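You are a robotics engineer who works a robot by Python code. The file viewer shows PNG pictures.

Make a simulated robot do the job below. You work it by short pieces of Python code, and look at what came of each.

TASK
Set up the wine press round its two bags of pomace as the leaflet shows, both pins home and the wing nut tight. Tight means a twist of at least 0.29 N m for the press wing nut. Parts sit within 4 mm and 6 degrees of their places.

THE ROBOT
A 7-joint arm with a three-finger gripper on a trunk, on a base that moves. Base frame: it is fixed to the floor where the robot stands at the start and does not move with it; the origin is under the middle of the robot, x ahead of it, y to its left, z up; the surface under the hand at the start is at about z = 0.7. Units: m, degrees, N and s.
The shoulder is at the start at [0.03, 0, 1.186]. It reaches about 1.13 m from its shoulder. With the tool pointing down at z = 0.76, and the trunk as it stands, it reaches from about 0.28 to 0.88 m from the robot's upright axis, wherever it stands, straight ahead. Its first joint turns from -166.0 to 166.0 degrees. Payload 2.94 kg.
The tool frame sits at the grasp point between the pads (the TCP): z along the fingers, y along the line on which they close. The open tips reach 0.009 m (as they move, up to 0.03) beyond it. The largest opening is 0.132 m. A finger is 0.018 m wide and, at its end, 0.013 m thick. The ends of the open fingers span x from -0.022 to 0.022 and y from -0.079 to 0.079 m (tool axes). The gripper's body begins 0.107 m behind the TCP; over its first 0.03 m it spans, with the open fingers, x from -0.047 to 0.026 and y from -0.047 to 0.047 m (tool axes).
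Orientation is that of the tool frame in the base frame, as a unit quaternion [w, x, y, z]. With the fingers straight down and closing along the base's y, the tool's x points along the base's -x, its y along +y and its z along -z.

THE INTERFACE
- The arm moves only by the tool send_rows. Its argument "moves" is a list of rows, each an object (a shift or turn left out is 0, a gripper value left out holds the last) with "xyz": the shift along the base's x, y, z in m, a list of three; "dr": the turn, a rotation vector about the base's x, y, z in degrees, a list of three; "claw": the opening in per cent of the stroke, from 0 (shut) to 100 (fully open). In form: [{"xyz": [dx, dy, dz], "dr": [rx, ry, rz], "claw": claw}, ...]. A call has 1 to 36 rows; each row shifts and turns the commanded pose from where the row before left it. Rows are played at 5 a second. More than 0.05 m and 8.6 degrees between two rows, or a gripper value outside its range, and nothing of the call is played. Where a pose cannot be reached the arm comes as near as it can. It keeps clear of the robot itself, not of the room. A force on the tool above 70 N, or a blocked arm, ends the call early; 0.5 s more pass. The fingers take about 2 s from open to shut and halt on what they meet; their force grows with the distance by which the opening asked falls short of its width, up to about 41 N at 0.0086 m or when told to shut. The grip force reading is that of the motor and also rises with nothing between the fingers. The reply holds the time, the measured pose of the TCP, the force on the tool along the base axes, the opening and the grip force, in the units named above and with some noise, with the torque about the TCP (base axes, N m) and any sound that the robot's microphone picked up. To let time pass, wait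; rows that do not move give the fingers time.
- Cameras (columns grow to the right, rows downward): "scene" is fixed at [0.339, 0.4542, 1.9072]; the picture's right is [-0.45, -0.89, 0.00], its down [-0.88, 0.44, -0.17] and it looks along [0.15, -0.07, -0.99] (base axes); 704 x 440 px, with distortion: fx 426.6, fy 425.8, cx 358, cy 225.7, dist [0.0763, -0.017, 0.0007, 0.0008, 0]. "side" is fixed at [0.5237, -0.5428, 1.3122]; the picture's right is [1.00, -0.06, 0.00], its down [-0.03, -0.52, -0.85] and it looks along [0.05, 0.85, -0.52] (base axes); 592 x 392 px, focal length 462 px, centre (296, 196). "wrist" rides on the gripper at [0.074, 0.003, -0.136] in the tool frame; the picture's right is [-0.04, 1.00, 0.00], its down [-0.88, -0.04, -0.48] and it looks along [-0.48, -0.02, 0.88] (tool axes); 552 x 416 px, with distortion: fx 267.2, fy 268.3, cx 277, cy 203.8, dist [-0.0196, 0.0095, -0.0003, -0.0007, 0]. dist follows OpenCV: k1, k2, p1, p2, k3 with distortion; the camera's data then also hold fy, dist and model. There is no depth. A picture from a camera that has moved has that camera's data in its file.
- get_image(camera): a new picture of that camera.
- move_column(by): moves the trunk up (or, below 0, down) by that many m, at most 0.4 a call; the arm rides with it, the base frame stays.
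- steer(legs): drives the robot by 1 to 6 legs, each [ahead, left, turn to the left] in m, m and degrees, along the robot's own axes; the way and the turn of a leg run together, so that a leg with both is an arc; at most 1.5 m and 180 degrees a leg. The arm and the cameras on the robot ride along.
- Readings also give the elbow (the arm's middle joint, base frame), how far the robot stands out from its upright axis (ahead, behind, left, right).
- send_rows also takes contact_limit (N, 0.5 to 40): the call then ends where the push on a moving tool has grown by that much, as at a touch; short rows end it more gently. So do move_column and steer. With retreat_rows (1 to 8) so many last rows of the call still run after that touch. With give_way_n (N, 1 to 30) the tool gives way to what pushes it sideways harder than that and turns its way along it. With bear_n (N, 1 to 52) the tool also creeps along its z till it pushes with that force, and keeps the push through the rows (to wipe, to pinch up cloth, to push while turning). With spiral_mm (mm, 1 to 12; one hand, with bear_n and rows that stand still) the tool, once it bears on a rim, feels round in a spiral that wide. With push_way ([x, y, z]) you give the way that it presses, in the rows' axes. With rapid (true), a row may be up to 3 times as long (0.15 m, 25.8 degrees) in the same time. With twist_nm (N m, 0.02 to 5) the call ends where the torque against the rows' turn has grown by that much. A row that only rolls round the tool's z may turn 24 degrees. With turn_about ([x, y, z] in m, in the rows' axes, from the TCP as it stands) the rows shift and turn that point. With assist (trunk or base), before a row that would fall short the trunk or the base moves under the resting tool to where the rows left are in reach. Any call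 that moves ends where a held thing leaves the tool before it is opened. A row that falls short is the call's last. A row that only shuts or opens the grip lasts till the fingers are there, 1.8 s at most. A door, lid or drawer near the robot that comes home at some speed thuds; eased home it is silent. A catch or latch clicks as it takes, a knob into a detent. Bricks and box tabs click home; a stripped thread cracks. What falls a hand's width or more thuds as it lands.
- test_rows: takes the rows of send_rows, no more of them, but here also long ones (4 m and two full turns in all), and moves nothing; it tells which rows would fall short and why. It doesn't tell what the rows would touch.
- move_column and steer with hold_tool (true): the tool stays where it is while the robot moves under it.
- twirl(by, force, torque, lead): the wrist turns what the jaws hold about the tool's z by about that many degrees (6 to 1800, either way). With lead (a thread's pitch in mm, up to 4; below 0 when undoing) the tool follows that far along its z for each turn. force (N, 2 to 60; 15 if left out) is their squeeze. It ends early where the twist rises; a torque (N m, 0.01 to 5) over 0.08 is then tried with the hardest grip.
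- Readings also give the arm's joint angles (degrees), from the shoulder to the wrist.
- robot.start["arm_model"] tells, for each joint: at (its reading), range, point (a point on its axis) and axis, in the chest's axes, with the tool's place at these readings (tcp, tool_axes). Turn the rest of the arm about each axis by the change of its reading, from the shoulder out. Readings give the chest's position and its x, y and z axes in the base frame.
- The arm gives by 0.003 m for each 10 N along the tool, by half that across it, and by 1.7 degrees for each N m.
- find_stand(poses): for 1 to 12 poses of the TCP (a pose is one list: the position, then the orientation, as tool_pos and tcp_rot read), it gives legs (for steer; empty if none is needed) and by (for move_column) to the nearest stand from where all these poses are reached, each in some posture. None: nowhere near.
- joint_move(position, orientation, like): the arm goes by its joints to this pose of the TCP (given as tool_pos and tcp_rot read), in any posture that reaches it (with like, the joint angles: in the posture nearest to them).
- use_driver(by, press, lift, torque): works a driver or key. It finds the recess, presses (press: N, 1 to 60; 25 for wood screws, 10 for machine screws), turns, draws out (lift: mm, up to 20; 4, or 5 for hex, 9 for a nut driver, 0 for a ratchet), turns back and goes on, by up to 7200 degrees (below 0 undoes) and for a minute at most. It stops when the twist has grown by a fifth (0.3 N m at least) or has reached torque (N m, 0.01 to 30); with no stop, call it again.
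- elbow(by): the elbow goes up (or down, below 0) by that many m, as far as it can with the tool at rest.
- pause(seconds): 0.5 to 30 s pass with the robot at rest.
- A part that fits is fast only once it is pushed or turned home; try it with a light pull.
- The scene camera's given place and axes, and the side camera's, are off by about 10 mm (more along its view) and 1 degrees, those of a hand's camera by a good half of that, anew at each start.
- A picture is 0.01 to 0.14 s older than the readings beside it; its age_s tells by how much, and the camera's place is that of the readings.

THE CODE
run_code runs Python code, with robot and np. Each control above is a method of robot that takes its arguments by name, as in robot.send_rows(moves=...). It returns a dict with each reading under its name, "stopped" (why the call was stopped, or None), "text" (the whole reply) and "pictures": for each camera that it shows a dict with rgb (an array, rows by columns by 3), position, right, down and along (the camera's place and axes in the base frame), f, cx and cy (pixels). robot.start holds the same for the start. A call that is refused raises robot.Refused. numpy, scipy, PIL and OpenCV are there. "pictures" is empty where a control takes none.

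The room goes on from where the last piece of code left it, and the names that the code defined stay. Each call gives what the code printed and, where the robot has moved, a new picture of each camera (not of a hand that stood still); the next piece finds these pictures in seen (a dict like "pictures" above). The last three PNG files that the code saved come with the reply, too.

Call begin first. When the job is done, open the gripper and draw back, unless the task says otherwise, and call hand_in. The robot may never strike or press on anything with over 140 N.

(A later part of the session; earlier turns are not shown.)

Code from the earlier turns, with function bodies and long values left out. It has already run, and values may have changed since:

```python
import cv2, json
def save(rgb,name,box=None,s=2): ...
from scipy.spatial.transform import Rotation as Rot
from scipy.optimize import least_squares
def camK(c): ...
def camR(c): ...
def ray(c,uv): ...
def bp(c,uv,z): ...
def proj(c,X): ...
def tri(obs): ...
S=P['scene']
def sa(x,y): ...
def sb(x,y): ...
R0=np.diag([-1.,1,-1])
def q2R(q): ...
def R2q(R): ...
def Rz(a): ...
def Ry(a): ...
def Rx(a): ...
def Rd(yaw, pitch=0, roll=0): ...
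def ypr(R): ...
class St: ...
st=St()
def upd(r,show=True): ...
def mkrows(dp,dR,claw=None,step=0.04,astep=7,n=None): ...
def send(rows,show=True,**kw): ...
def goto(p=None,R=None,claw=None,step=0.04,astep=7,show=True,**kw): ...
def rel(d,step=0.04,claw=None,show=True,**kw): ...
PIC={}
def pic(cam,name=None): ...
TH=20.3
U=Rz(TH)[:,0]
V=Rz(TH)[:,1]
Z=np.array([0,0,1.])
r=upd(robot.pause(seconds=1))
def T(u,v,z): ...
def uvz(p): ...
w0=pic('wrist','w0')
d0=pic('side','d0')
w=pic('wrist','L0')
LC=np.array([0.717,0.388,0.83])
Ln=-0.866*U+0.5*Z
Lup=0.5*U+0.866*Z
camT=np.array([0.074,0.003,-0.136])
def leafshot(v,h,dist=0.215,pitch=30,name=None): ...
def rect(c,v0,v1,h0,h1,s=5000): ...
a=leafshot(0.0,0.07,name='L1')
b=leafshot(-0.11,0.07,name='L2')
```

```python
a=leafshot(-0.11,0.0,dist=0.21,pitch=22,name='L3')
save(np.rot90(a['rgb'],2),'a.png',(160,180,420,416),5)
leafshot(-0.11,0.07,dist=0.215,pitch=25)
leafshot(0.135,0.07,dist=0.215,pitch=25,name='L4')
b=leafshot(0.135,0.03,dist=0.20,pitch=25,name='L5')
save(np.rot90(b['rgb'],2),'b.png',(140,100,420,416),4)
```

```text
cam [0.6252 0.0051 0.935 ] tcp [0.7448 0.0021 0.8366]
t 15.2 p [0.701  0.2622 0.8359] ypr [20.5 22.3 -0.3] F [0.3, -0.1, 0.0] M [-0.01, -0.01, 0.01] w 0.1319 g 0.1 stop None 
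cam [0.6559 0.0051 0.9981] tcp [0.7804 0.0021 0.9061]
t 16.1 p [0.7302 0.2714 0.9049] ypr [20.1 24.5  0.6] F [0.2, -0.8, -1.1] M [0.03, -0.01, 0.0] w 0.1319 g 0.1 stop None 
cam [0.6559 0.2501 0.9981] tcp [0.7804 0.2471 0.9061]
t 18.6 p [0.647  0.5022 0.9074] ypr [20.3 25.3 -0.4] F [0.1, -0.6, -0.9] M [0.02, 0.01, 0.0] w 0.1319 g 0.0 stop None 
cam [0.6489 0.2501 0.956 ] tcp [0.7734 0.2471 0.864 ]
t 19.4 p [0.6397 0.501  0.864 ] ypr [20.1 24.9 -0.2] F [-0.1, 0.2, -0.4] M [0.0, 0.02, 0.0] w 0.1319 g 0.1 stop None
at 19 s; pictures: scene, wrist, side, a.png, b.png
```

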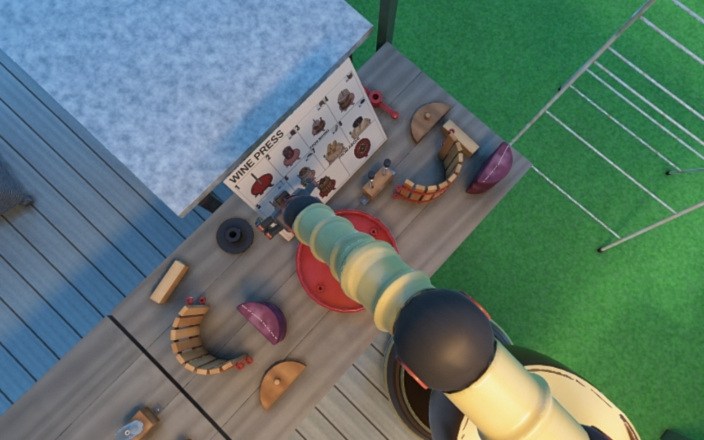

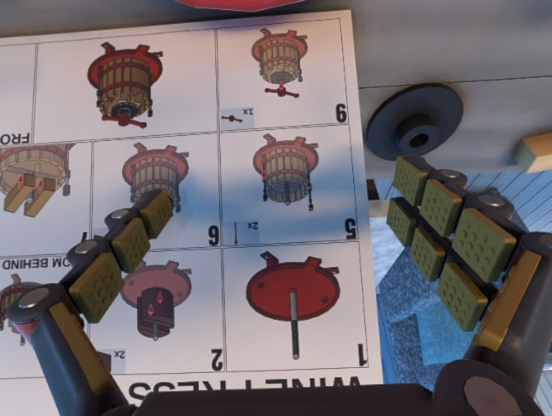

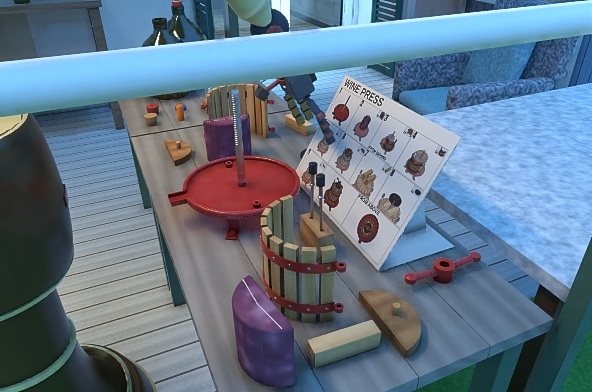

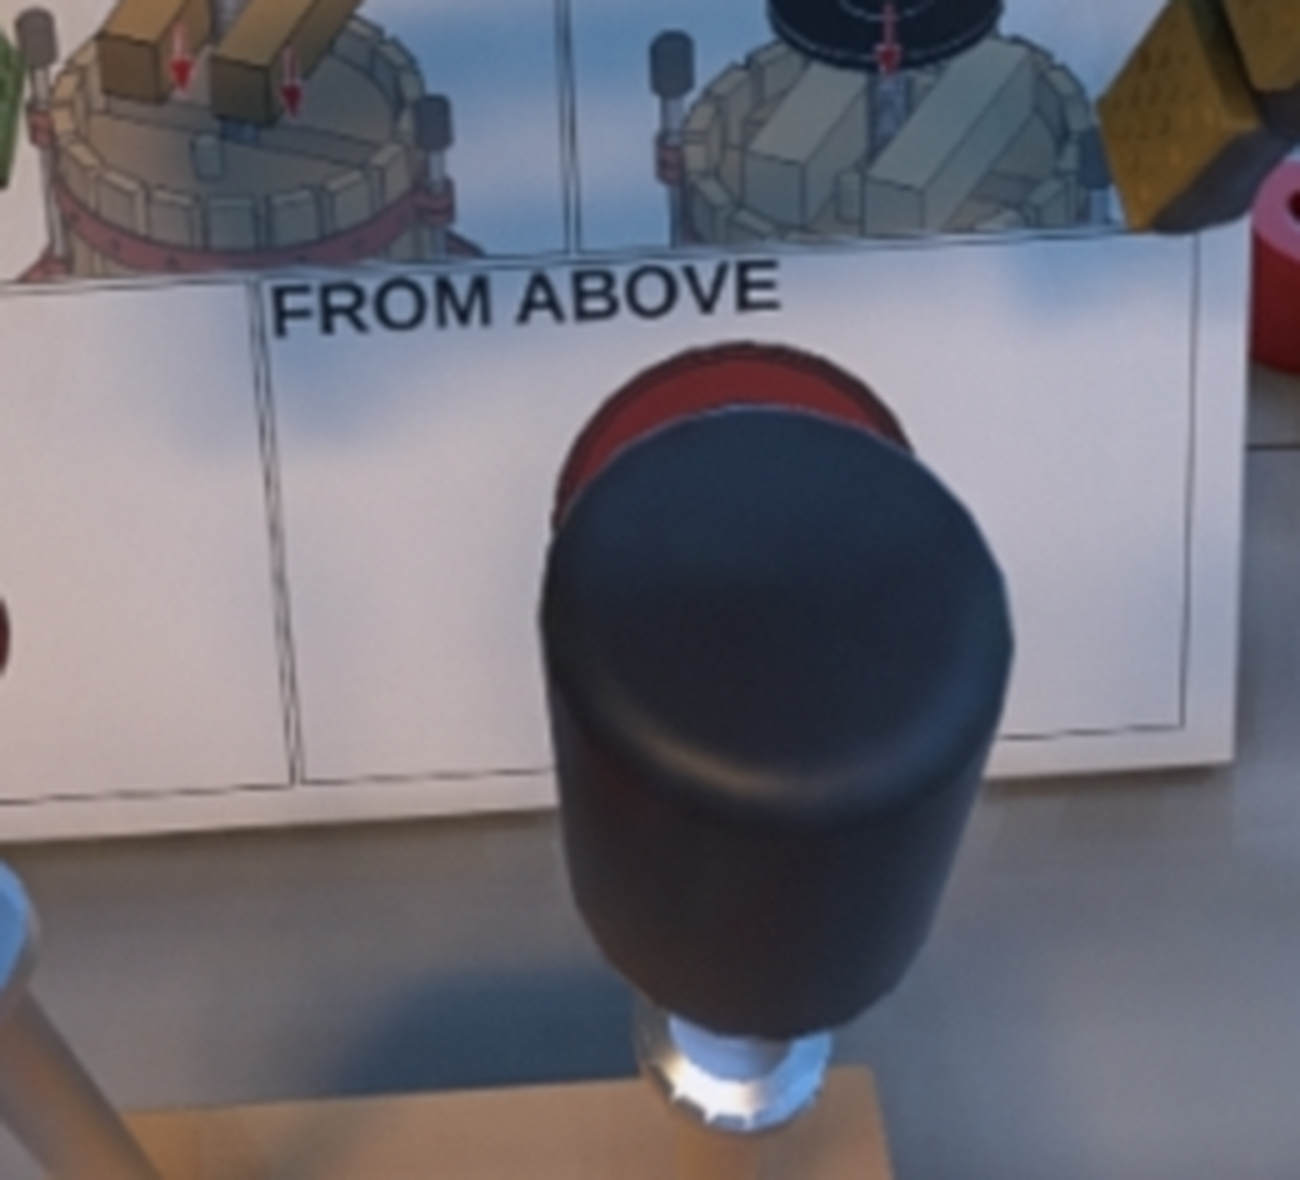

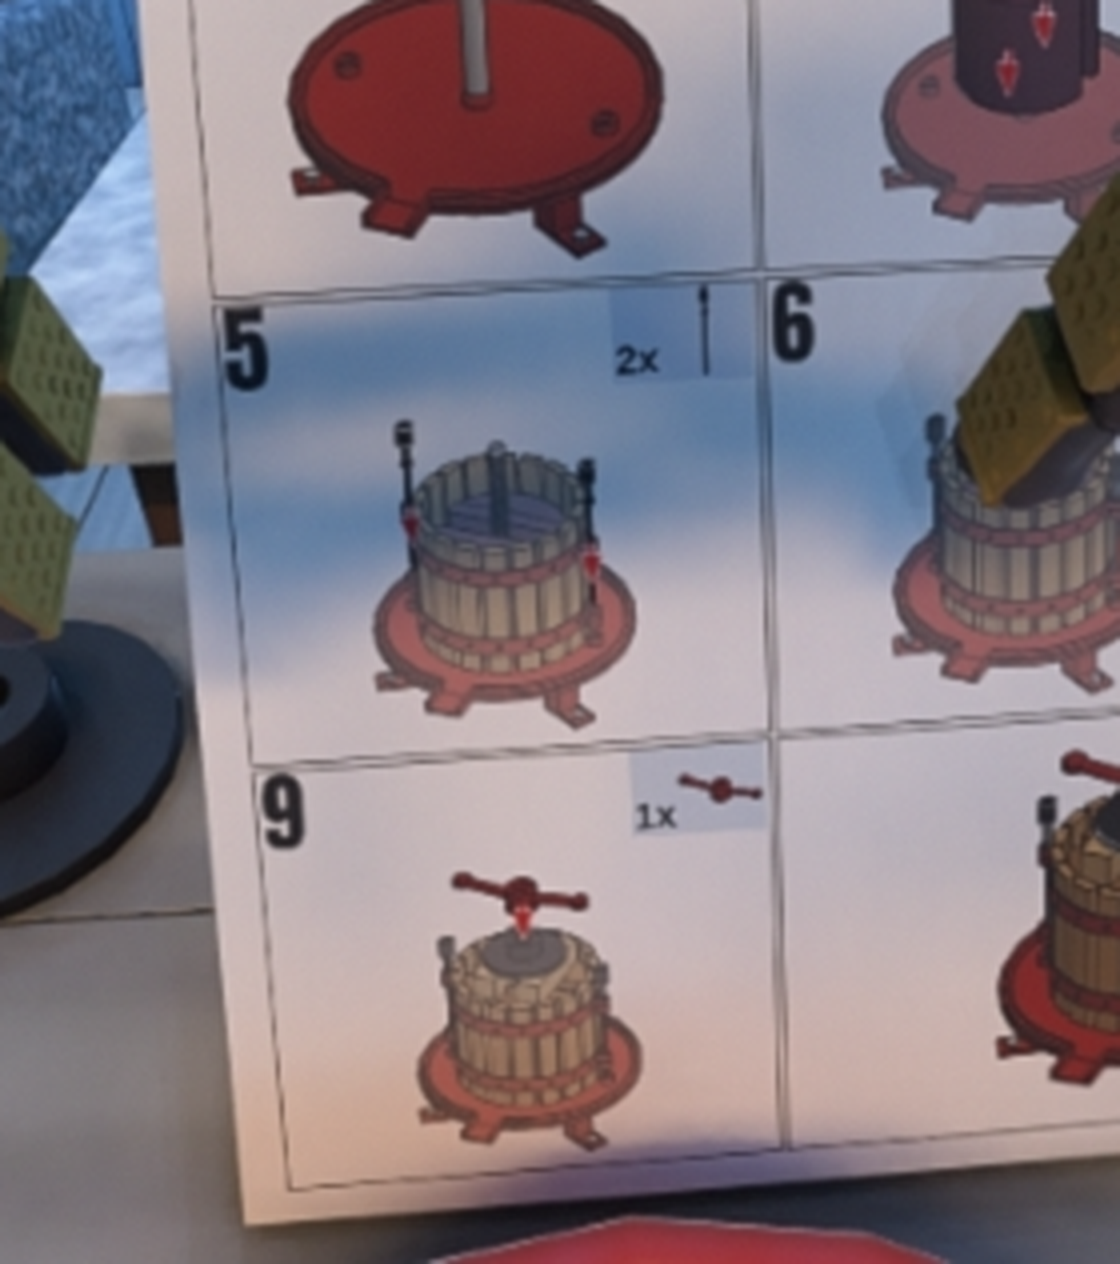

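```python
leafshot(0.135,0.08,dist=0.215,pitch=22)
a=leafshot(-0.11,0.06,dist=0.21,pitch=5,name='L6')
save(np.rot90(a['rgb'],2),'a.png',(170,170,420,400),5)
save(np.rot90(PIC['L2']['rgb'],2),'b.png',(170,125,400,245),7)
```

```text
cam [0.6609 0.2501 1.0068] tcp [0.7804 0.2471 0.9084]
t 20.3 p [0.6453 0.501  0.9071] ypr [20.3 22.1  0.4] F [-0.5, -0.5, 0.3] M [0.02, 0.03, 0.03] w 0.1319 g 0.0 stop None 
cam [0.6552 0.0051 0.987 ] tcp [0.7408 0.0021 0.8579]
t 22.9 p [0.6955 0.2599 0.8573] ypr [20.5  4.9  0. ] F [-0.2, -0.2, 0.6] M [0.03, 0.03, -0.01] w 0.1319 g 0.1 stop None
at 23 s; pictures: scene, wrist, side, a.png, b.png
```

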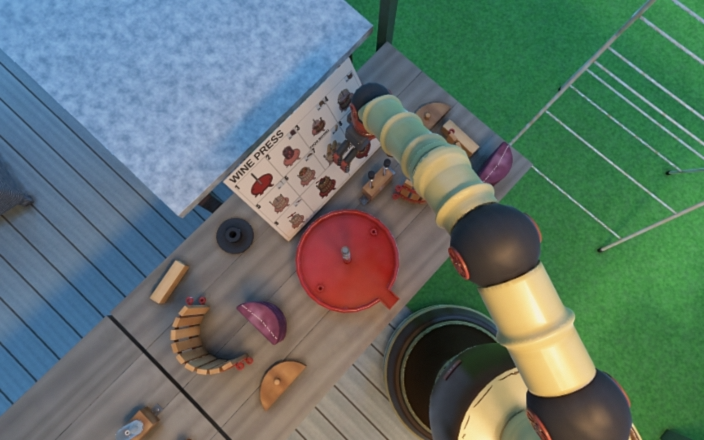

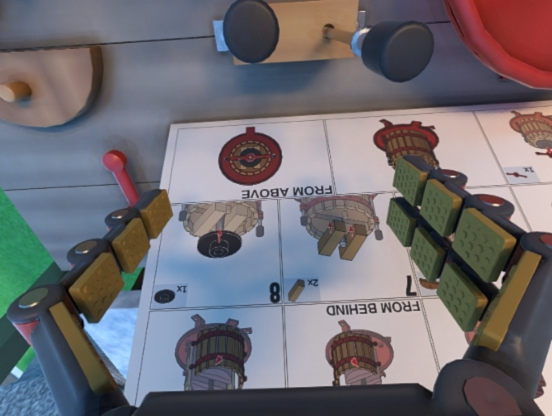

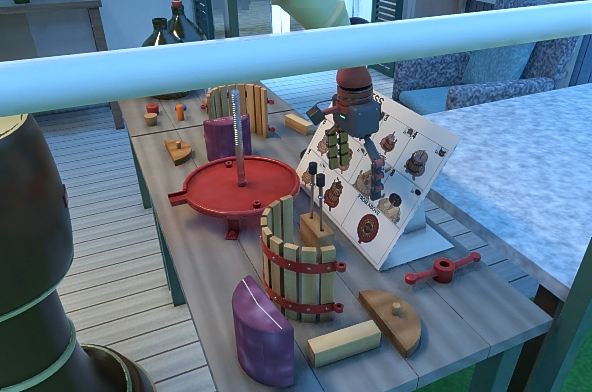

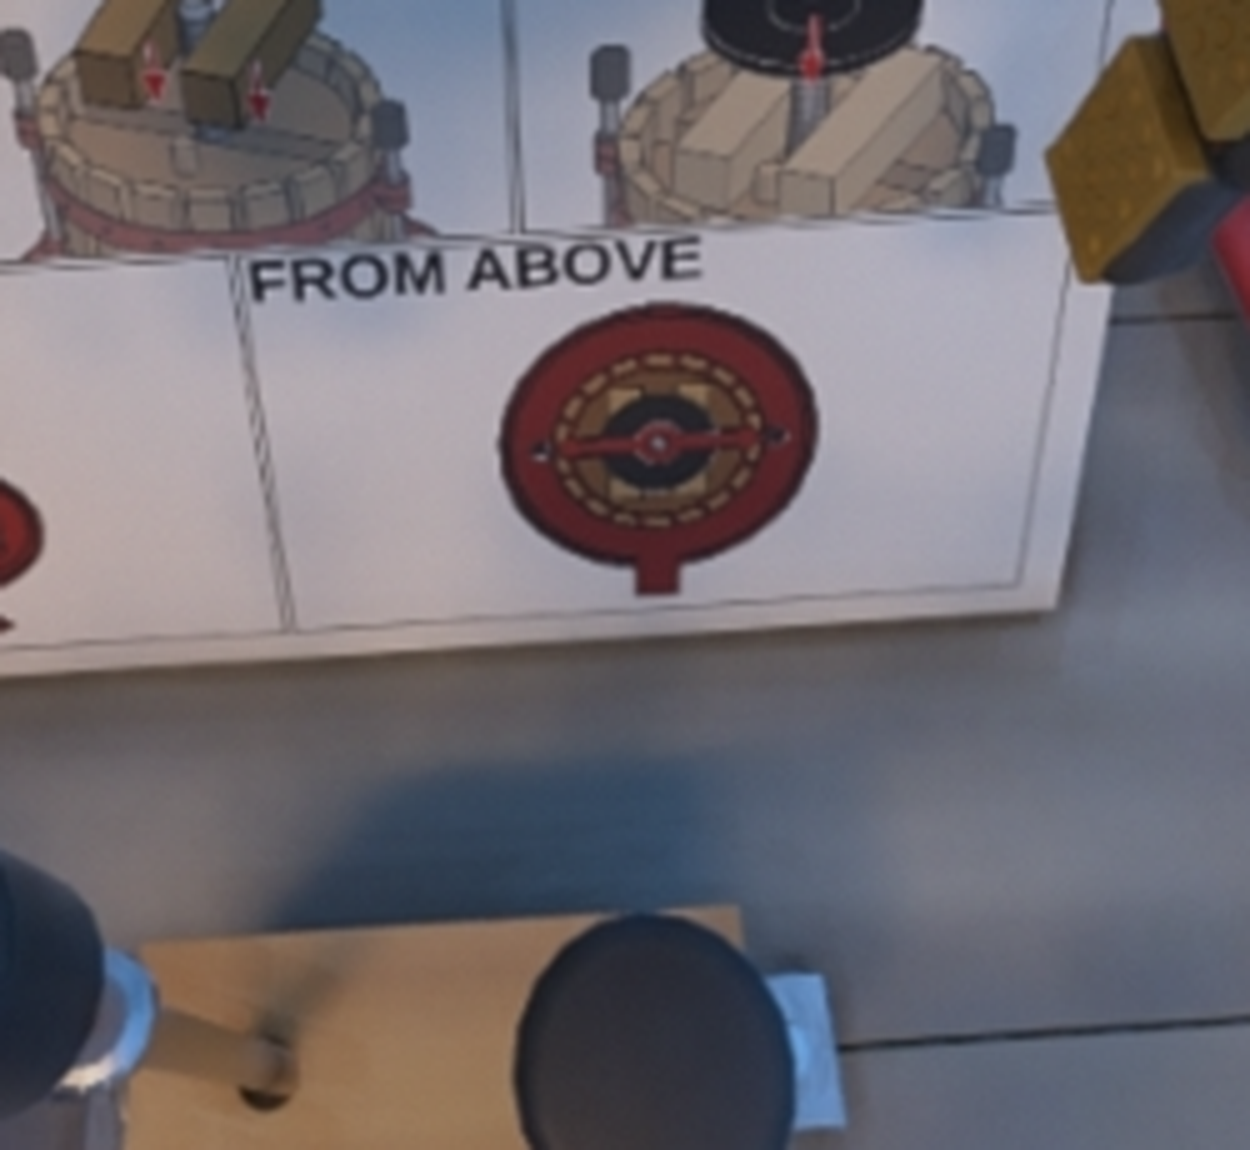

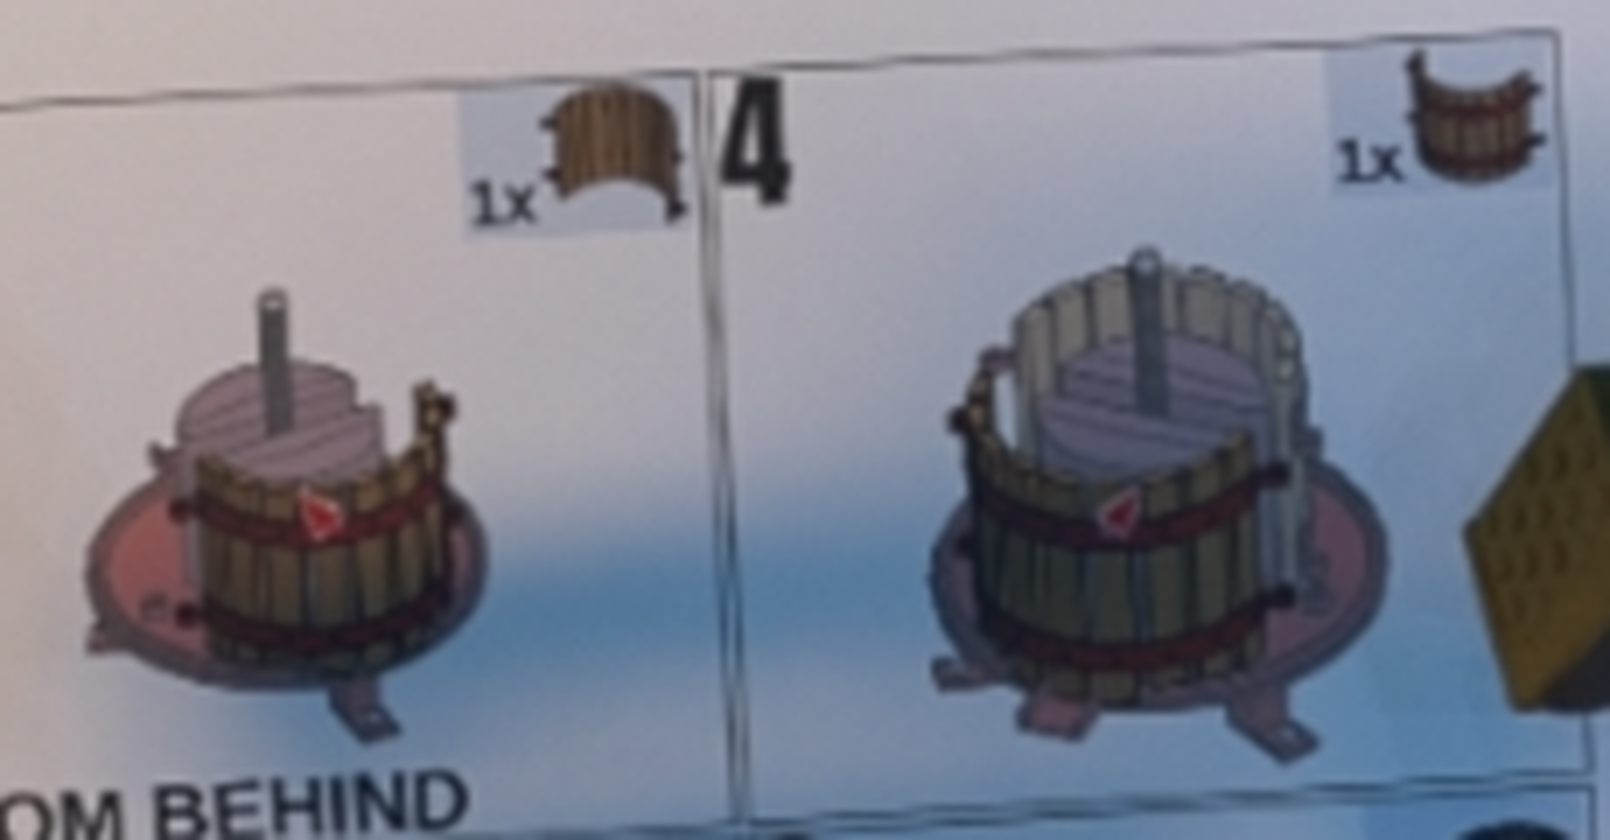

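```python
goto(T(0.70,0.0,1.06),Rd(TH,0))
def shot(name,u,v,z,yaw=0,pitch=0,roll=0):
    goto(T(u,v,z),Rd(TH+yaw,pitch,roll),show=False); robot.pause(seconds=0.5)
    c=pic('wrist',name); print(name,uvz(st.p),ypr(st.R),st.r['ft_force']); return c
shot('c0',0.66,0.15,1.05,0)
shot('c1',0.62,0.20,1.05,45)
shot('c2',0.60,0.16,1.05,90)
shot('c3',0.70,0.16,1.05,130)
shot('c4',0.56,0.26,1.05,0,-10)
shot('c5',0.62,0.32,1.05,-45)
shot('c6',0.60,0.34,1.05,-90)
shot('c7',0.68,0.32,1.05,-130)
shot('c8',0.50,0.26,1.05,0,0)
def sheet(names,fn,cols=3,s=1):
    ims=[PIC[n]['rgb'] for n in names]
    while len(ims)%cols: ims.append(ims[0]*0)
    save(np.vstack([np.hstack(ims[i:i+cols]) for i in range(0,len(ims),cols)]),fn,None,s)
sheet(['c%d'%i for i in range(9)],'a.png')
```

```text
t 25.3 p [0.6542 0.2419 1.0631] ypr [20.1  0.2 -0.2] F [-0.8, 1.0, -0.6] M [0.01, -0.02, -0.01] w 0.1319 g 0.0 stop None 
c0 [0.6615 0.1519 1.0487] [20.1487  0.1128 -0.02  ] [-0.6, -0.1, 0.3]
c1 [0.6202 0.1988 1.0499] [65.3466 -0.0964  0.0618] [0.2, -0.3, -0.3]
c2 [0.5996 0.1596 1.0498] [110.5223  -0.2824  -0.1958] [-0.5, 0.4, 0.3]
c3 [0.7016 0.1596 1.0504] [150.4546  -0.0292   0.1108] [0.9, -0.7, 0.1]
c4 [0.5604 0.2614 1.049 ] [20.0124 -9.8846  0.113 ] [0.2, 0.8, 0.3]
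c5 [0.6192 0.3183 1.0515] [-24.9583   0.0624   0.2486] [-0.5, 0.5, -0.1]
c6 [0.6008 0.342  1.0491] [-69.2236  -0.1594   0.0292] [-0.8, 0.2, -0.4]
c7 [0.6812 0.3178 1.0492] [-109.7906    0.0279   -0.1597] [0.8, 0.1, -0.4]
c8 [0.4975 0.2607 1.0498] [20.507   0.3587  0.0516] [0.3, 0.2, 0.1]
at 53 s; pictures: scene, wrist, side, a.png
```

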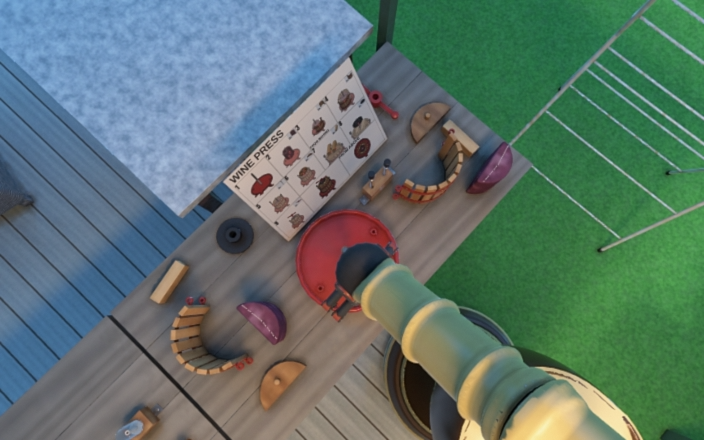

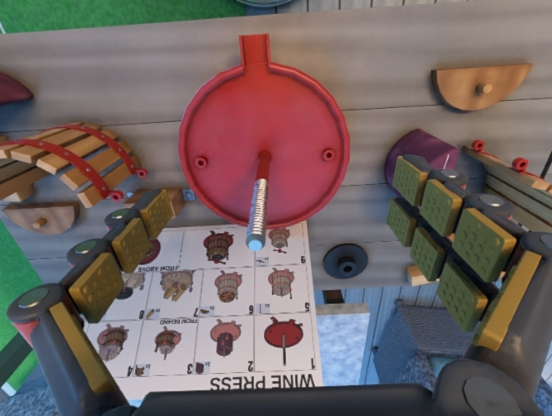

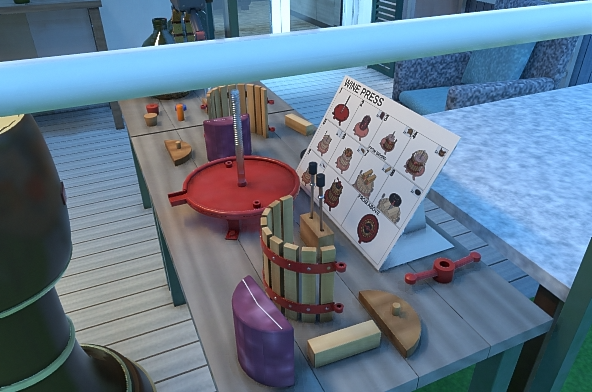

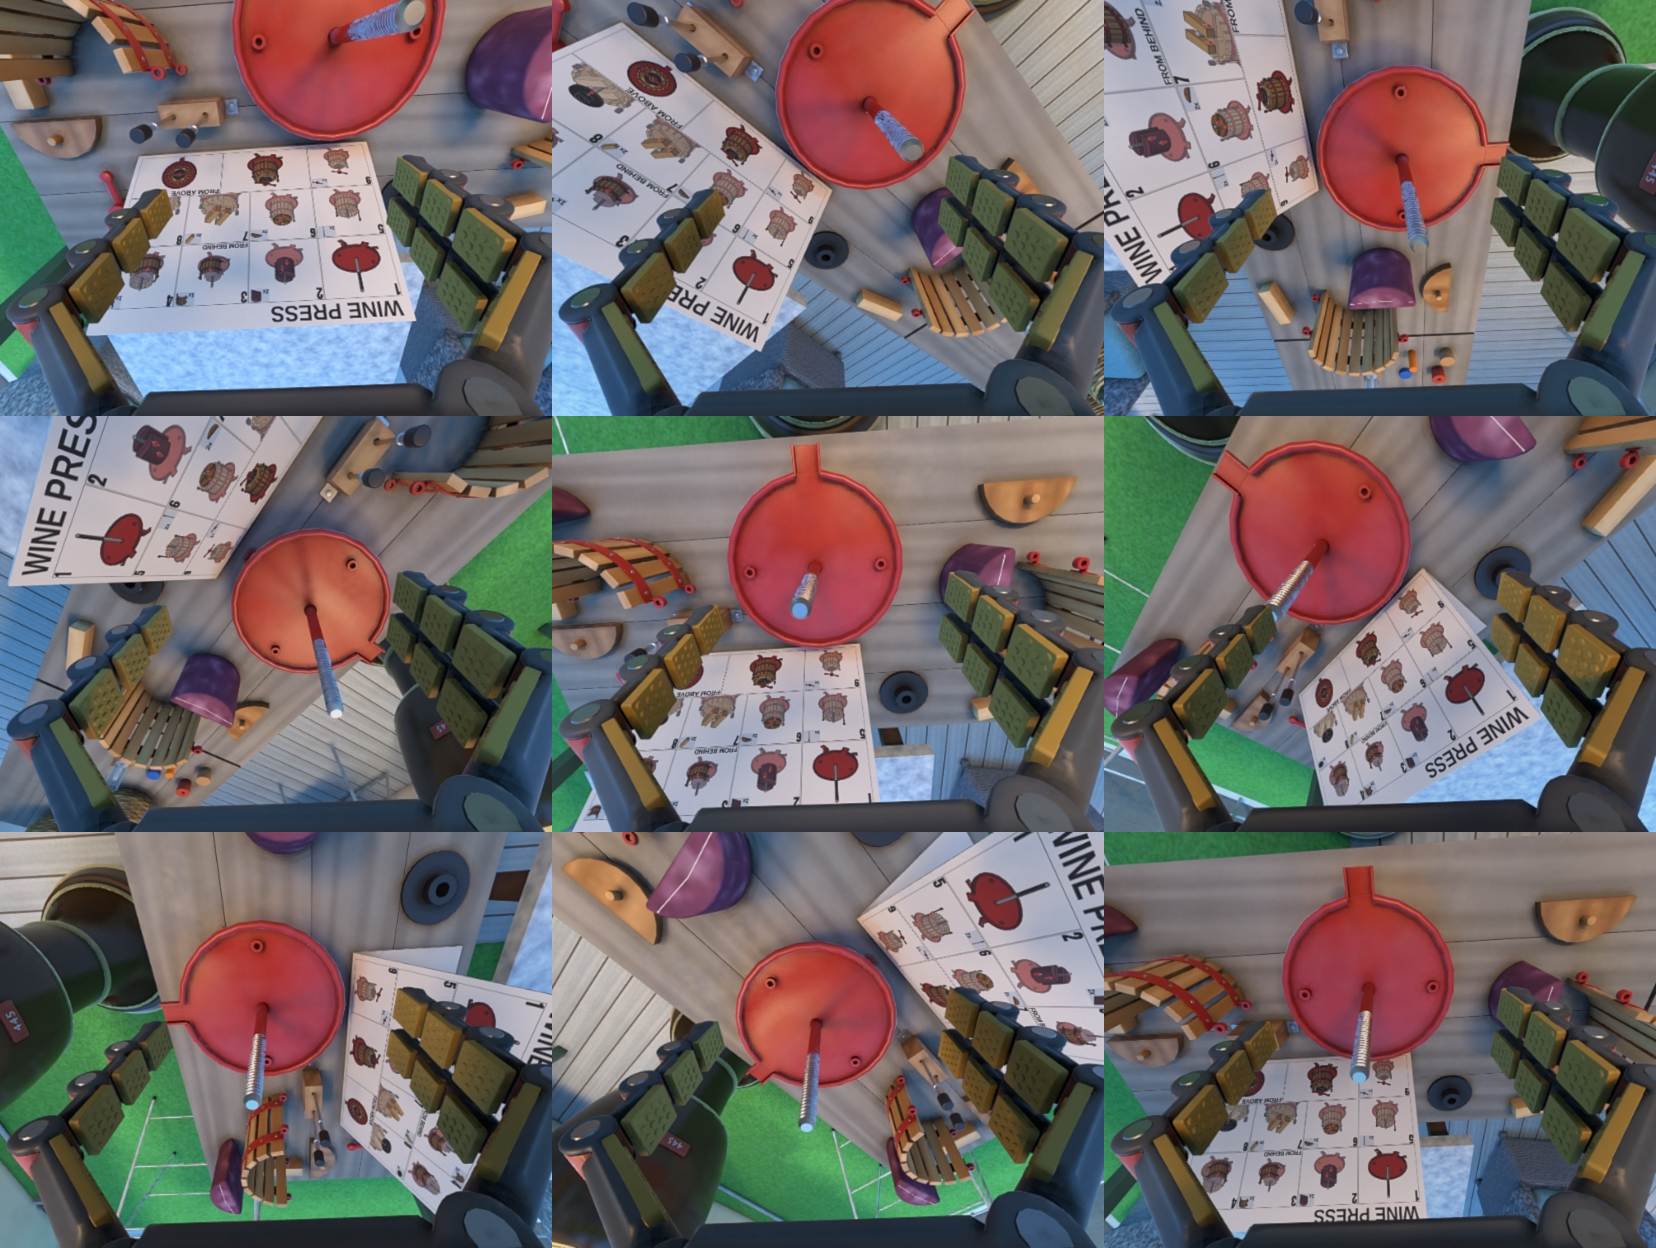

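```python
# finger mask (open)
fm=np.full((416,552),255,np.uint8)
cv2.fillPoly(fm,[np.array([(0,295),(60,250),(140,185),(178,182),(178,230),(125,300),(100,330),(145,388),(430,378),(440,330),(380,230),(388,150),(430,148),(552,215),(552,416),(0,416)])],0)
def rectmap(c,s=1500):
    vs=np.arange(0.225,-0.225,-1/s); hs=np.arange(0.165,-0.165,-1/s)
    vv,hh=np.meshgrid(vs,hs)
    X=LC+vv[...,None]*V+hh[...,None]*Lup
    Y=(X.reshape(-1,3)-c['position'])@camR(c)
    ok=((Y[:,2]>0.05)&(np.hypot(Y[:,0],Y[:,1])/np.maximum(Y[:,2],1e-3)<1.5)).reshape(vv.shape)
    p=proj(c,X.reshape(-1,3)).reshape(vv.shape+(2,)).astype(np.float32); p[~ok]=-10
    im=cv2.remap(cv2.cvtColor(c['rgb'],cv2.COLOR_RGB2GRAY),p[...,0],p[...,1],cv2.INTER_CUBIC)
    m=cv2.remap(fm if c['rgb'].shape[0]==416 else np.full(c['rgb'].shape[:2],255,np.uint8),p[...,0],p[...,1],cv2.INTER_NEAREST)
    return im,m,p
names=['w0','L0','L1','L2','L4','L5','L6']+['c%d'%i for i in range(9)]+['s0','d0']
RM={n:rectmap(PIC[n]) for n in names}
sift=cv2.SIFT_create()
ref,refm,_=RM['c0']
kr,dr=sift.detectAndCompute(ref,refm)
Hs={}
for n in names:
    im,m,p=RM[n]; k,d=sift.detectAndCompute(im,m)
    mm=[a for a,b in cv2.BFMatcher().knnMatch(dr,d,k=2) if a.distance<0.85*b.distance and np.linalg.norm(np.array(kr[a.queryIdx].pt)-k[a.trainIdx].pt)<50]
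    if len(mm)>=6:
        H,inl=cv2.findHomography(np.float32([kr[a.queryIdx].pt for a in mm]),np.float32([k[a.trainIdx].pt for a in mm]),cv2.RANSAC,2.5); Hs[n]=H; print(n,len(mm),inl.sum())
    else: print(n,len(mm))
ims=[RM[n][0] for n in names]
save(np.vstack([np.hstack(ims[i:i+6]) for i in range(0,18,6)]),'a.png',None,0.45)
save(ref,'b.png',None,1.5)
```

```text
w0 238 208
L0 263 245
L1 179 163
L2 110 104
L4 205 187
L5 110 102
L6 89 77
c0 826 826
c1 317 288
c2 209 194
c3 227 206
c4 227 207
c5 317 292
c6 92 74
c7 153 136
c8 290 268
s0 131 106
d0 185 168
at 53 s; pictures: a.png, b.png
```

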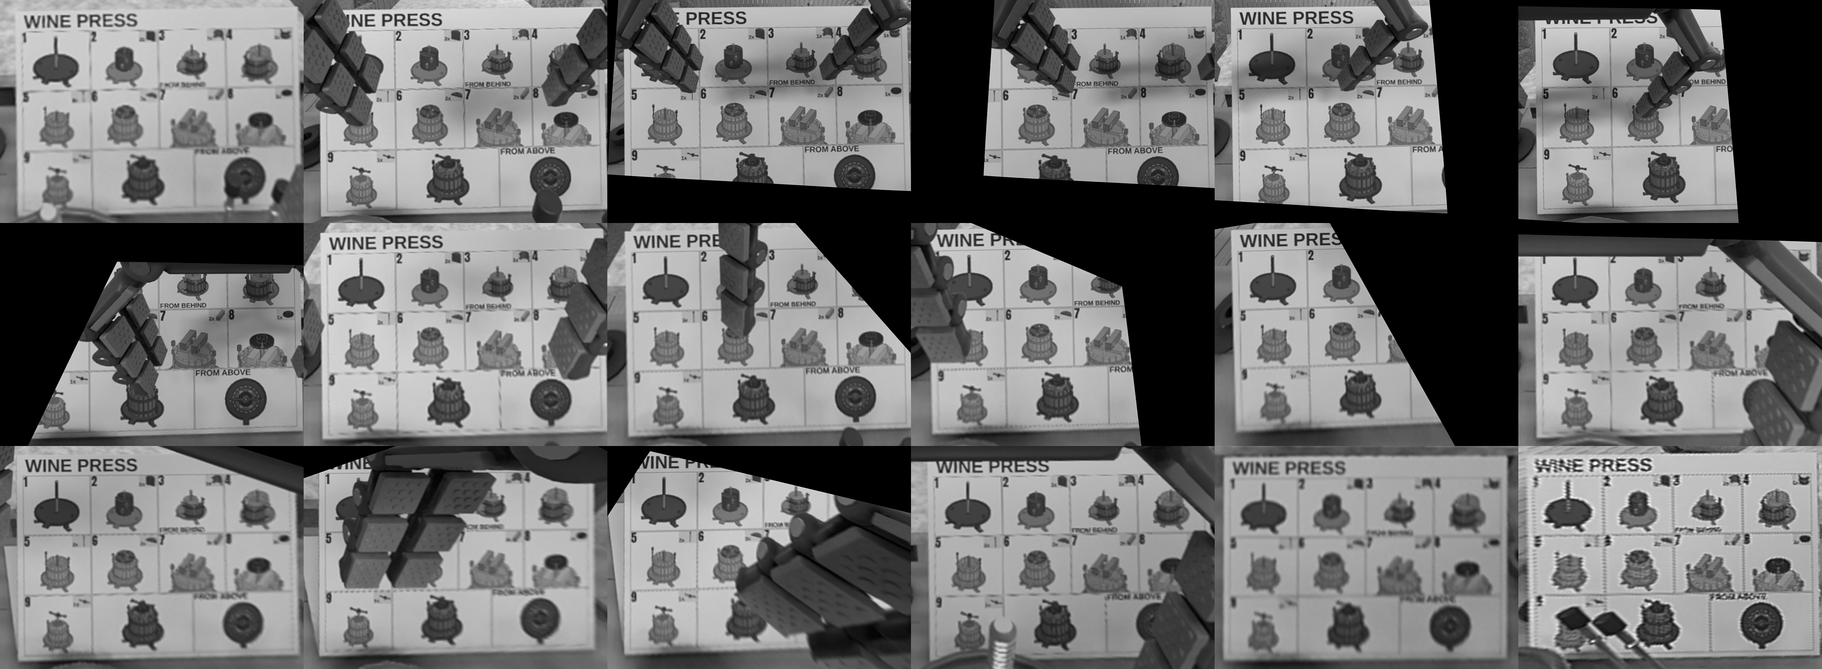

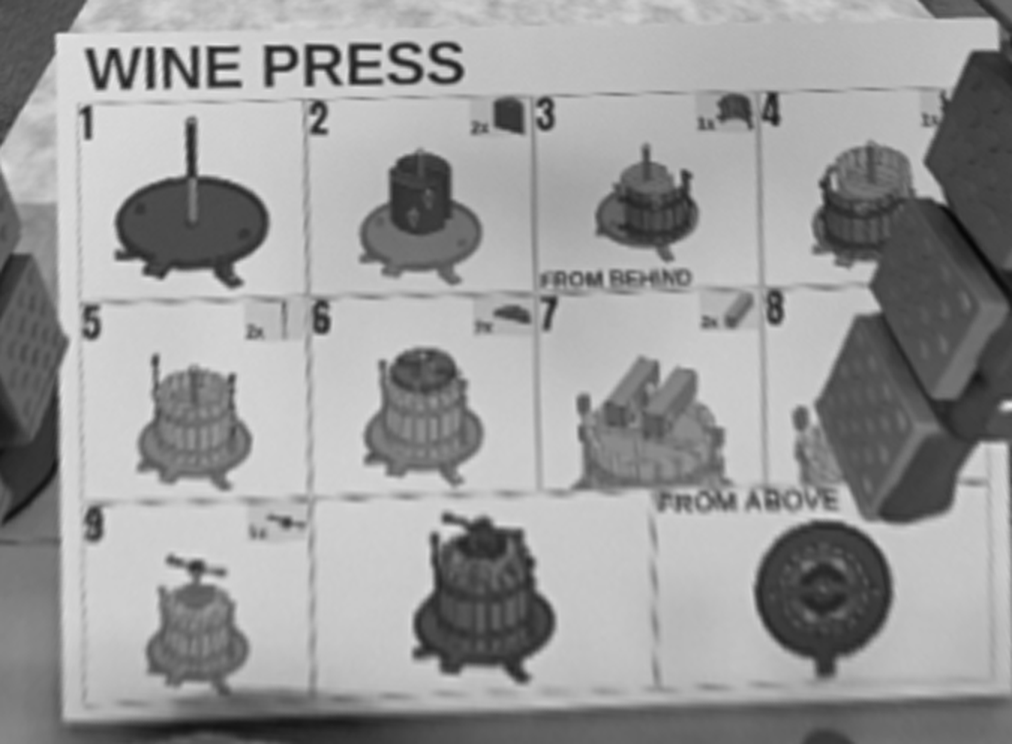

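```python
obs=[]
for n in names:
    im,m,p=RM[n]; k,d=sift.detectAndCompute(im,m)
    mm=[a for a,b in cv2.BFMatcher().knnMatch(dr,d,k=2) if a.distance<0.85*b.distance]
    for a in mm:
        q=cv2.perspectiveTransform(np.float32([[kr[a.queryIdx].pt]]),Hs[n])[0,0]; pt=np.array(k[a.trainIdx].pt)
        x,y=kr[a.queryIdx].pt
        if np.linalg.norm(q-pt)<1.5 and 45<x<650 and 28<y<470 and kr[a.queryIdx].size<20:
            pt=pt-0.25  # sift upscale offset
            uv=cv2.remap(p,np.float32([[pt[0]]]),np.float32([[pt[1]]]),cv2.INTER_LINEAR)[0,0]
            obs.append((n,(round(x,1),round(y,1)),uv))
from collections import defaultdict
tr=defaultdict(dict)
for n,i,uv in obs: tr[i][n]=uv
tr={i:t for i,t in tr.items() if len(t)>=7}
print(len(tr))
def corr(c,x):
    R=camR(c); R2=R@Rot.from_rotvec(x[:3]).as_matrix(); d=dict(c)
    d['position']=np.array(c['position'])+R@x[3:6]; d['right'],d['down'],d['along']=R2.T
    return d
tracks=list(tr.values())
def ba(tracks,x0=None,verbose=True,perimg=False):
    nm=sorted({n for t in tracks for n in t})
    idx={n:[(j,t[n]) for j,t in enumerate(tracks) if n in t] for n in nm}
    idx={n:(np.array([a for a,b in v]),np.array([b for a,b in v],float)) for n,v in idx.items()}
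    def cams(x): return {n:corr(PIC[n],x[6:12] if n[0]=='s' and PIC[n]['rgb'].shape[0]==440 else x[12:18] if PIC[n]['rgb'].shape[0]==392 else x[:6]) for n in nm}
    def pts(C):
        A=np.zeros((len(tracks),3,3));b=np.zeros((len(tracks),3))
        for n,(j,uv) in idx.items():
            r=ray(C[n],uv);M=np.eye(3)-r[:,:,None]*r[:,None,:]
            w=1. if C[n]['rgb'].shape[0]==416 else 0.1
            A[j]+=w*M;b[j]+=w*M@C[n]['position']
        return np.linalg.solve(A,b[...,None])[...,0]
    def res(x,det=False):
        C=cams(x);X=pts(C)
        o={n:proj(C[n],X[j])-uv for n,(j,uv) in idx.items()}
        if det: return o,X
        return np.r_[np.concatenate([v.ravel() for v in o.values()]),x/np.tile([.02]*3+[.015]*3,3)]
    s=least_squares(res,np.zeros(18) if x0 is None else x0,loss='soft_l1',x_scale=0.01)
    o,X=res(s.x,True)
    if verbose:
        for n in nm: print(n,len(o[n]),o[n].mean(0),np.sqrt((o[n]**2).mean()))
        print(np.degrees(s.x.reshape(3,6)[:,:3]),s.x.reshape(3,6)[:,3:]*1000)
    return s.x,X
xc,X=ba(tracks)
```

```text
169
L0 111 [-0.334   0.9849] 0.7649598364682431
L1 88 [ 0.336 -1.176] 0.9960741220599388
L2 58 [0.035  0.3093] 0.4327192792094054
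L4 104 [-0.6005  0.2416] 0.5862922367392244
L5 60 [0.3904 0.0901] 0.48645861457599626
L6 35 [-0.9075 -0.1196] 0.8604072126713393
c0 169 [ 0.4513 -0.0484] 0.35778204486309423
c1 125 [ 0.5172 -0.2658] 0.4582519591944259
c2 92 [0.1408 0.1028] 0.297857004022523
c3 96 [-0.1837 -0.4804] 0.49334371678211947
c4 99 [-0.0491  0.1203] 0.23552545478937734
c5 119 [ 0.3204 -0.0267] 0.28883880276132473
c6 29 [-1.1434 -0.1419] 0.8417852538689838
c7 60 [-0.3199 -0.0803] 0.3507189604471332
c8 118 [0.1177 0.2502] 0.26206035322927573
d0 68 [0.0169 0.0144] 0.1917446446439801
s0 36 [-0.0174 -0.0154] 0.18570336086996533
w0 86 [-0.7553 -0.1441] 0.5662855449150503
[[-0.7308  0.1588  0.5694]
 [ 0.4237  0.2272 -0.3118]
 [ 0.0549  0.0421  0.3664]] [[-1.4776 -2.7592  2.7627]
 [ 3.9191 -6.3034 -0.8575]
 [ 4.5831  2.5511  0.4972]]
at 53 s; pictures: none, as the robot has not moved
```

```python
L=[]
for i in range(8):
    r=robot.get_image(camera='wrist'); c=r['pictures']['wrist']
    print(r.get('t'),r.get('tool_pos'),r.get('tcp_rot'),c['position'],c['along'],c['right'])
print(r['text'])
```

```text
None None None [0.3061 0.3948 1.1838] [ 0.4549  0.1457 -0.8785] [-0.3044  0.9526  0.0003]
None None None [0.3061 0.3948 1.1838] [ 0.4549  0.1457 -0.8785] [-0.3044  0.9526  0.0003]
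None None None [0.3061 0.3948 1.1838] [ 0.4549  0.1457 -0.8785] [-0.3044  0.9526  0.0003]
None None None [0.3061 0.3948 1.1838] [ 0.4549  0.1457 -0.8785] [-0.3044  0.9526  0.0003]
None None None [0.3061 0.3948 1.1838] [ 0.4549  0.1457 -0.8785] [-0.3044  0.9526  0.0003]
None None None [0.3061 0.3948 1.1838] [ 0.4549  0.1457 -0.8785] [-0.3044  0.9526  0.0003]
None None None [0.3061 0.3948 1.1838] [ 0.4549  0.1457 -0.8785] [-0.3044  0.9526  0.0003]
None None None [0.3061 0.3948 1.1838] [ 0.4549  0.1457 -0.8785] [-0.3044  0.9526  0.0003]
taken
at 53 s; pictures: none, as the robot has not moved
```

```python
for i in range(6):
    r=robot.pause(seconds=0.5); c=robot.get_image(camera='wrist')['pictures']['wrist']
    R=q2R(r['tcp_rot'])
    print(r['t'],r['tool_pos'],r['tcp_rot'],r['mean force'],c['position'],c['along'],c['right'], (c['position']-r['tool_pos'])@R)
for n in ['c0','c1','c2','c3','c4','c5','c6','c7','c8','L1']:
    c=PIC[n]; print(n,(c['position']-c['tp'])@c['tR'],c['along']@c['tR'],c['right']@c['tR'])
print(robot.start['text'])
```

```text
53.7 [0.3772, 0.4179, 1.0487] [0.001, -0.176, 0.984, 0.001] [0.32, -0.09, 0.22] [0.3064 0.3949 1.1836] [ 0.455   0.1455 -0.8785] [-0.304   0.9527  0.0004] [ 0.0741  0.0032 -0.1351]
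54.2 [0.3772, 0.4179, 1.0487] [0.001, -0.176, 0.984, 0.001] [0.07, 0.39, 0.11] [0.3064 0.3949 1.1837] [ 0.455   0.1456 -0.8785] [-0.304   0.9527  0.0004] [ 0.0741  0.0032 -0.1352]
54.7 [0.3772, 0.4179, 1.0487] [0.001, -0.176, 0.984, 0.001] [0.16, 0.33, 0.02] [0.3064 0.3949 1.1837] [ 0.455   0.1456 -0.8785] [-0.304   0.9527  0.0004] [ 0.0741  0.0032 -0.1352]
55.2 [0.3772, 0.4179, 1.0487] [0.001, -0.176, 0.984, 0.001] [0.3, 0.18, -0.33] [0.3064 0.3949 1.1837] [ 0.455   0.1456 -0.8785] [-0.304   0.9527  0.0004] [ 0.0741  0.0032 -0.1352]
55.7 [0.3772, 0.4179, 1.0487] [0.001, -0.176, 0.984, 0.001] [0.17, -0.04, -0.09] [0.3064 0.3949 1.1837] [ 0.455   0.1456 -0.8785] [-0.304   0.9527  0.0004] [ 0.0741  0.0032 -0.1352]
56.2 [0.3772, 0.4179, 1.0487] [0.001, -0.176, 0.984, 0.001] [0.2, 0.08, 0.51] [0.3064 0.3949 1.1837] [ 0.455   0.1456 -0.8785] [-0.304   0.9527  0.0004] [ 0.0741  0.0032 -0.1352]
c0 [ 0.072   0.0035 -0.1343] [-0.4743 -0.0223  0.8801] [-0.0425  0.9991  0.0023]
c1 [ 0.0724  0.0021 -0.1348] [-0.4734 -0.0187  0.8806] [-0.0416  0.9991 -0.0012]
c2 [ 0.0736  0.0036 -0.1358] [-0.4761 -0.024   0.8791] [-0.0487  0.9987  0.0008]
c3 [ 0.0732  0.002  -0.1343] [-0.4761 -0.0227  0.879 ] [-0.0438  0.999   0.002 ]
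c4 [ 0.0745  0.0026 -0.1359] [-0.4764 -0.0185  0.879 ] [-0.0436  0.9991 -0.0027]
c5 [ 0.0734  0.0033 -0.1338] [-0.4739 -0.0209  0.8803] [-0.0406  0.9992  0.002 ]
c6 [ 0.0732  0.0029 -0.1364] [-0.475  -0.0202  0.8797] [-0.0457  0.9989 -0.0017]
c7 [ 0.0738  0.0014 -0.1351] [-0.4739 -0.0226  0.8803] [-0.0445  0.9991  0.0018]
c8 [ 0.0726  0.0038 -0.1345] [-0.4716 -0.0237  0.8814] [-0.0486  0.9989  0.0009]
L1 [ 0.0734  0.0028 -0.1361] [-0.474  -0.0215  0.8802] [-0.0433  0.9991  0.001 ]
t: 0.0
tool_pos: [0.5074, -0.0379, 1.0199]
tcp_rot: [0.0, 0.0, 1.0, 0.0]
ft_force: [0.3, 0.6, 0.7]
moment: [-0.03, 0.0, -0.02]
width: 0.1319
gripper_force: 0.2
joint angles: [4.6, 5.6, 27.1, 107.4, 0.0, 39.8, -4.6]
elbow: [0.2072, -0.0135, 1.5727]
trunk travel left (down, up): [-0.25, 0.29]
robot x, y, heading: [-0.0008, -0.0016, -0.1]
stands out: [0.563, 0.27, 0.309, 0.27]
chest position: [0.0054, 0.0004, 1.1909]
chest axes: [[1.0, 0.0, -0.0039], [0.0, 1.0, -0.0007], [0.0039, 0.0007, 1.0]]
at 56 s; pictures: scene, wrist, side
```

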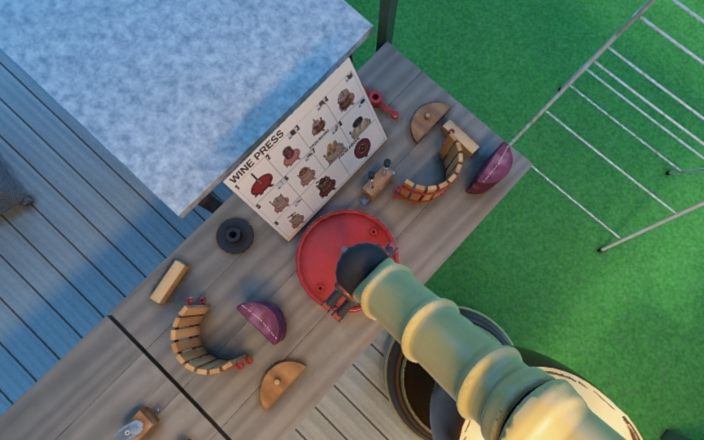

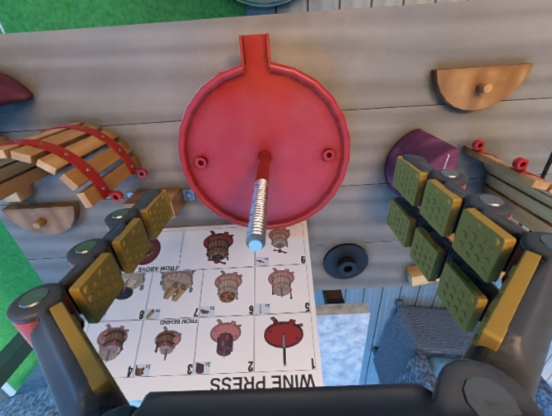

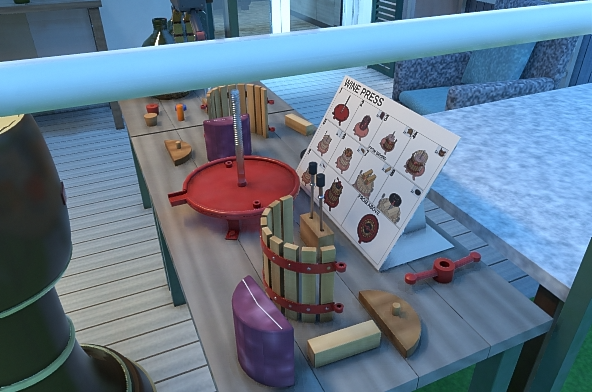

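```python
def cc(c):
    if isinstance(c,str): c=PIC[c]
    h=c['rgb'].shape[0]
    return corr(c,xc[:6] if h==416 else xc[6:12] if h==440 else xc[12:18])
def pic(cam,name=None,wait=True):
    if wait: upd(robot.pause(seconds=0.5),False)
    c=dict(robot.get_image(camera=cam)['pictures'][cam]); c['tp']=st.p.copy(); c['tR']=st.R.copy()
    if name: PIC[name]=c
    return c
def shot(name,u,v,z,yaw=0,pitch=0,roll=0,**kw):
    goto(T(u,v,z),Rd(TH+yaw,pitch,roll),show=False,**kw); stp=st.r['stopped']
    c=pic('wrist',name); print(name,uvz(st.p),ypr(st.R).round(1),st.r['mean force'],stp); return c
def patch(rgb,uv,h=15,s=8,marks=None):
    M=np.array([[s,0,-(uv[0]-h)*s],[0,s,-(uv[1]-h)*s]],float)
    im=cv2.warpAffine(rgb,M,(int(2*h*s),int(2*h*s)),flags=cv2.INTER_CUBIC)
    c=int(h*s)
    for a,b in [((c-10,c),(c-3,c)),((c+3,c),(c+10,c)),((c,c-10),(c,c-3)),((c,c+3),(c,c+10))]: cv2.line(im,a,b,(0,255,0),1)
    return im
def patches(Xs,nms,fn,h=15,s=6):
    rows=[]
    for X in Xs:
        rows.append(np.hstack([patch(PIC[n]['rgb'],proj(cc(n),X),h,s) for n in nms]))
    save(np.vstack(rows),fn,None,1)
def darkc(rgb,uv,r=4):
    uv=np.array(uv,float)
    for it in range(4):
        s=8; g=cv2.warpAffine(rgb[...,0].copy(),np.array([[s,0,-(uv[0]-r)*s],[0,s,-(uv[1]-r)*s]],float),(2*r*s+1,2*r*s+1),flags=cv2.INTER_CUBIC).astype(float)
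        yy,xx=np.mgrid[-r*s:r*s+1,-r*s:r*s+1]/s; m=np.hypot(xx,yy)<=r
        th=(g[m].min()+np.percentile(g[m],70))/2; w=np.clip(th-g,0,None)*m; w=np.minimum(w,w.max()*0.3)
        uv=uv+np.array([(w*xx).sum(),(w*yy).sum()])/w.sum()
    return uv
tA={'c0':(258,41),'c1':(263,50),'c2':(296,92),'c3':(351,148),'c4':(198,156),'c7':(304,229),'c8':(200,162)}
tB={'c3':(275,234),'c4':(328,148),'c5':(260,75),'c6':(257,114),'c7':(218,151),'c8':(328,154)}
tT={'c0':(409,13),'c1':(359,150),'c2':(314,243),'c3':(335,296),'c4':(248,194),'c6':(252,272),'c7':(254,294),'c8':(255,245)}
tA={n:darkc(PIC[n]['rgb'],uv) for n,uv in tA.items()}; tB={n:darkc(PIC[n]['rgb'],uv) for n,uv in tB.items()}
def tri2(t):
    X,e=tri([(cc(n),uv) for n,uv in t.items()]); print(uvz(X),[tuple(a) for a in np.array(e).tolist()]); return X
XA=tri2(tA);XB=tri2(tB);XT=tri2(tT)
patches([XA,XB,XT],['c%d'%i for i in range(9)]+['s0','d0'],'a.png',15,5)
```

```text
[0.5707 0.1328 0.7671] [(0.3, -0.2), (0.3, -0.3), (-0.2, -0.1), (0.2, 0.0), (-0.2, 0.3), (-0.1, -0.3), (-0.0, 0.1)]
[0.5696 0.341  0.7637] [(-0.0, 0.9), (-0.9, 0.2), (0.7, 0.1), (-0.8, -0.2), (0.3, -0.8), (-0.7, -0.2)]
[0.5706 0.2359 0.9884] [(2.8, 0.1), (1.0, 0.6), (0.4, 1.2), (0.8, -1.2), (-0.8, 0.3), (-0.6, -0.3), (1.5, -0.6), (-0.8, -0.6)]
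at 56 s; pictures: a.png
```

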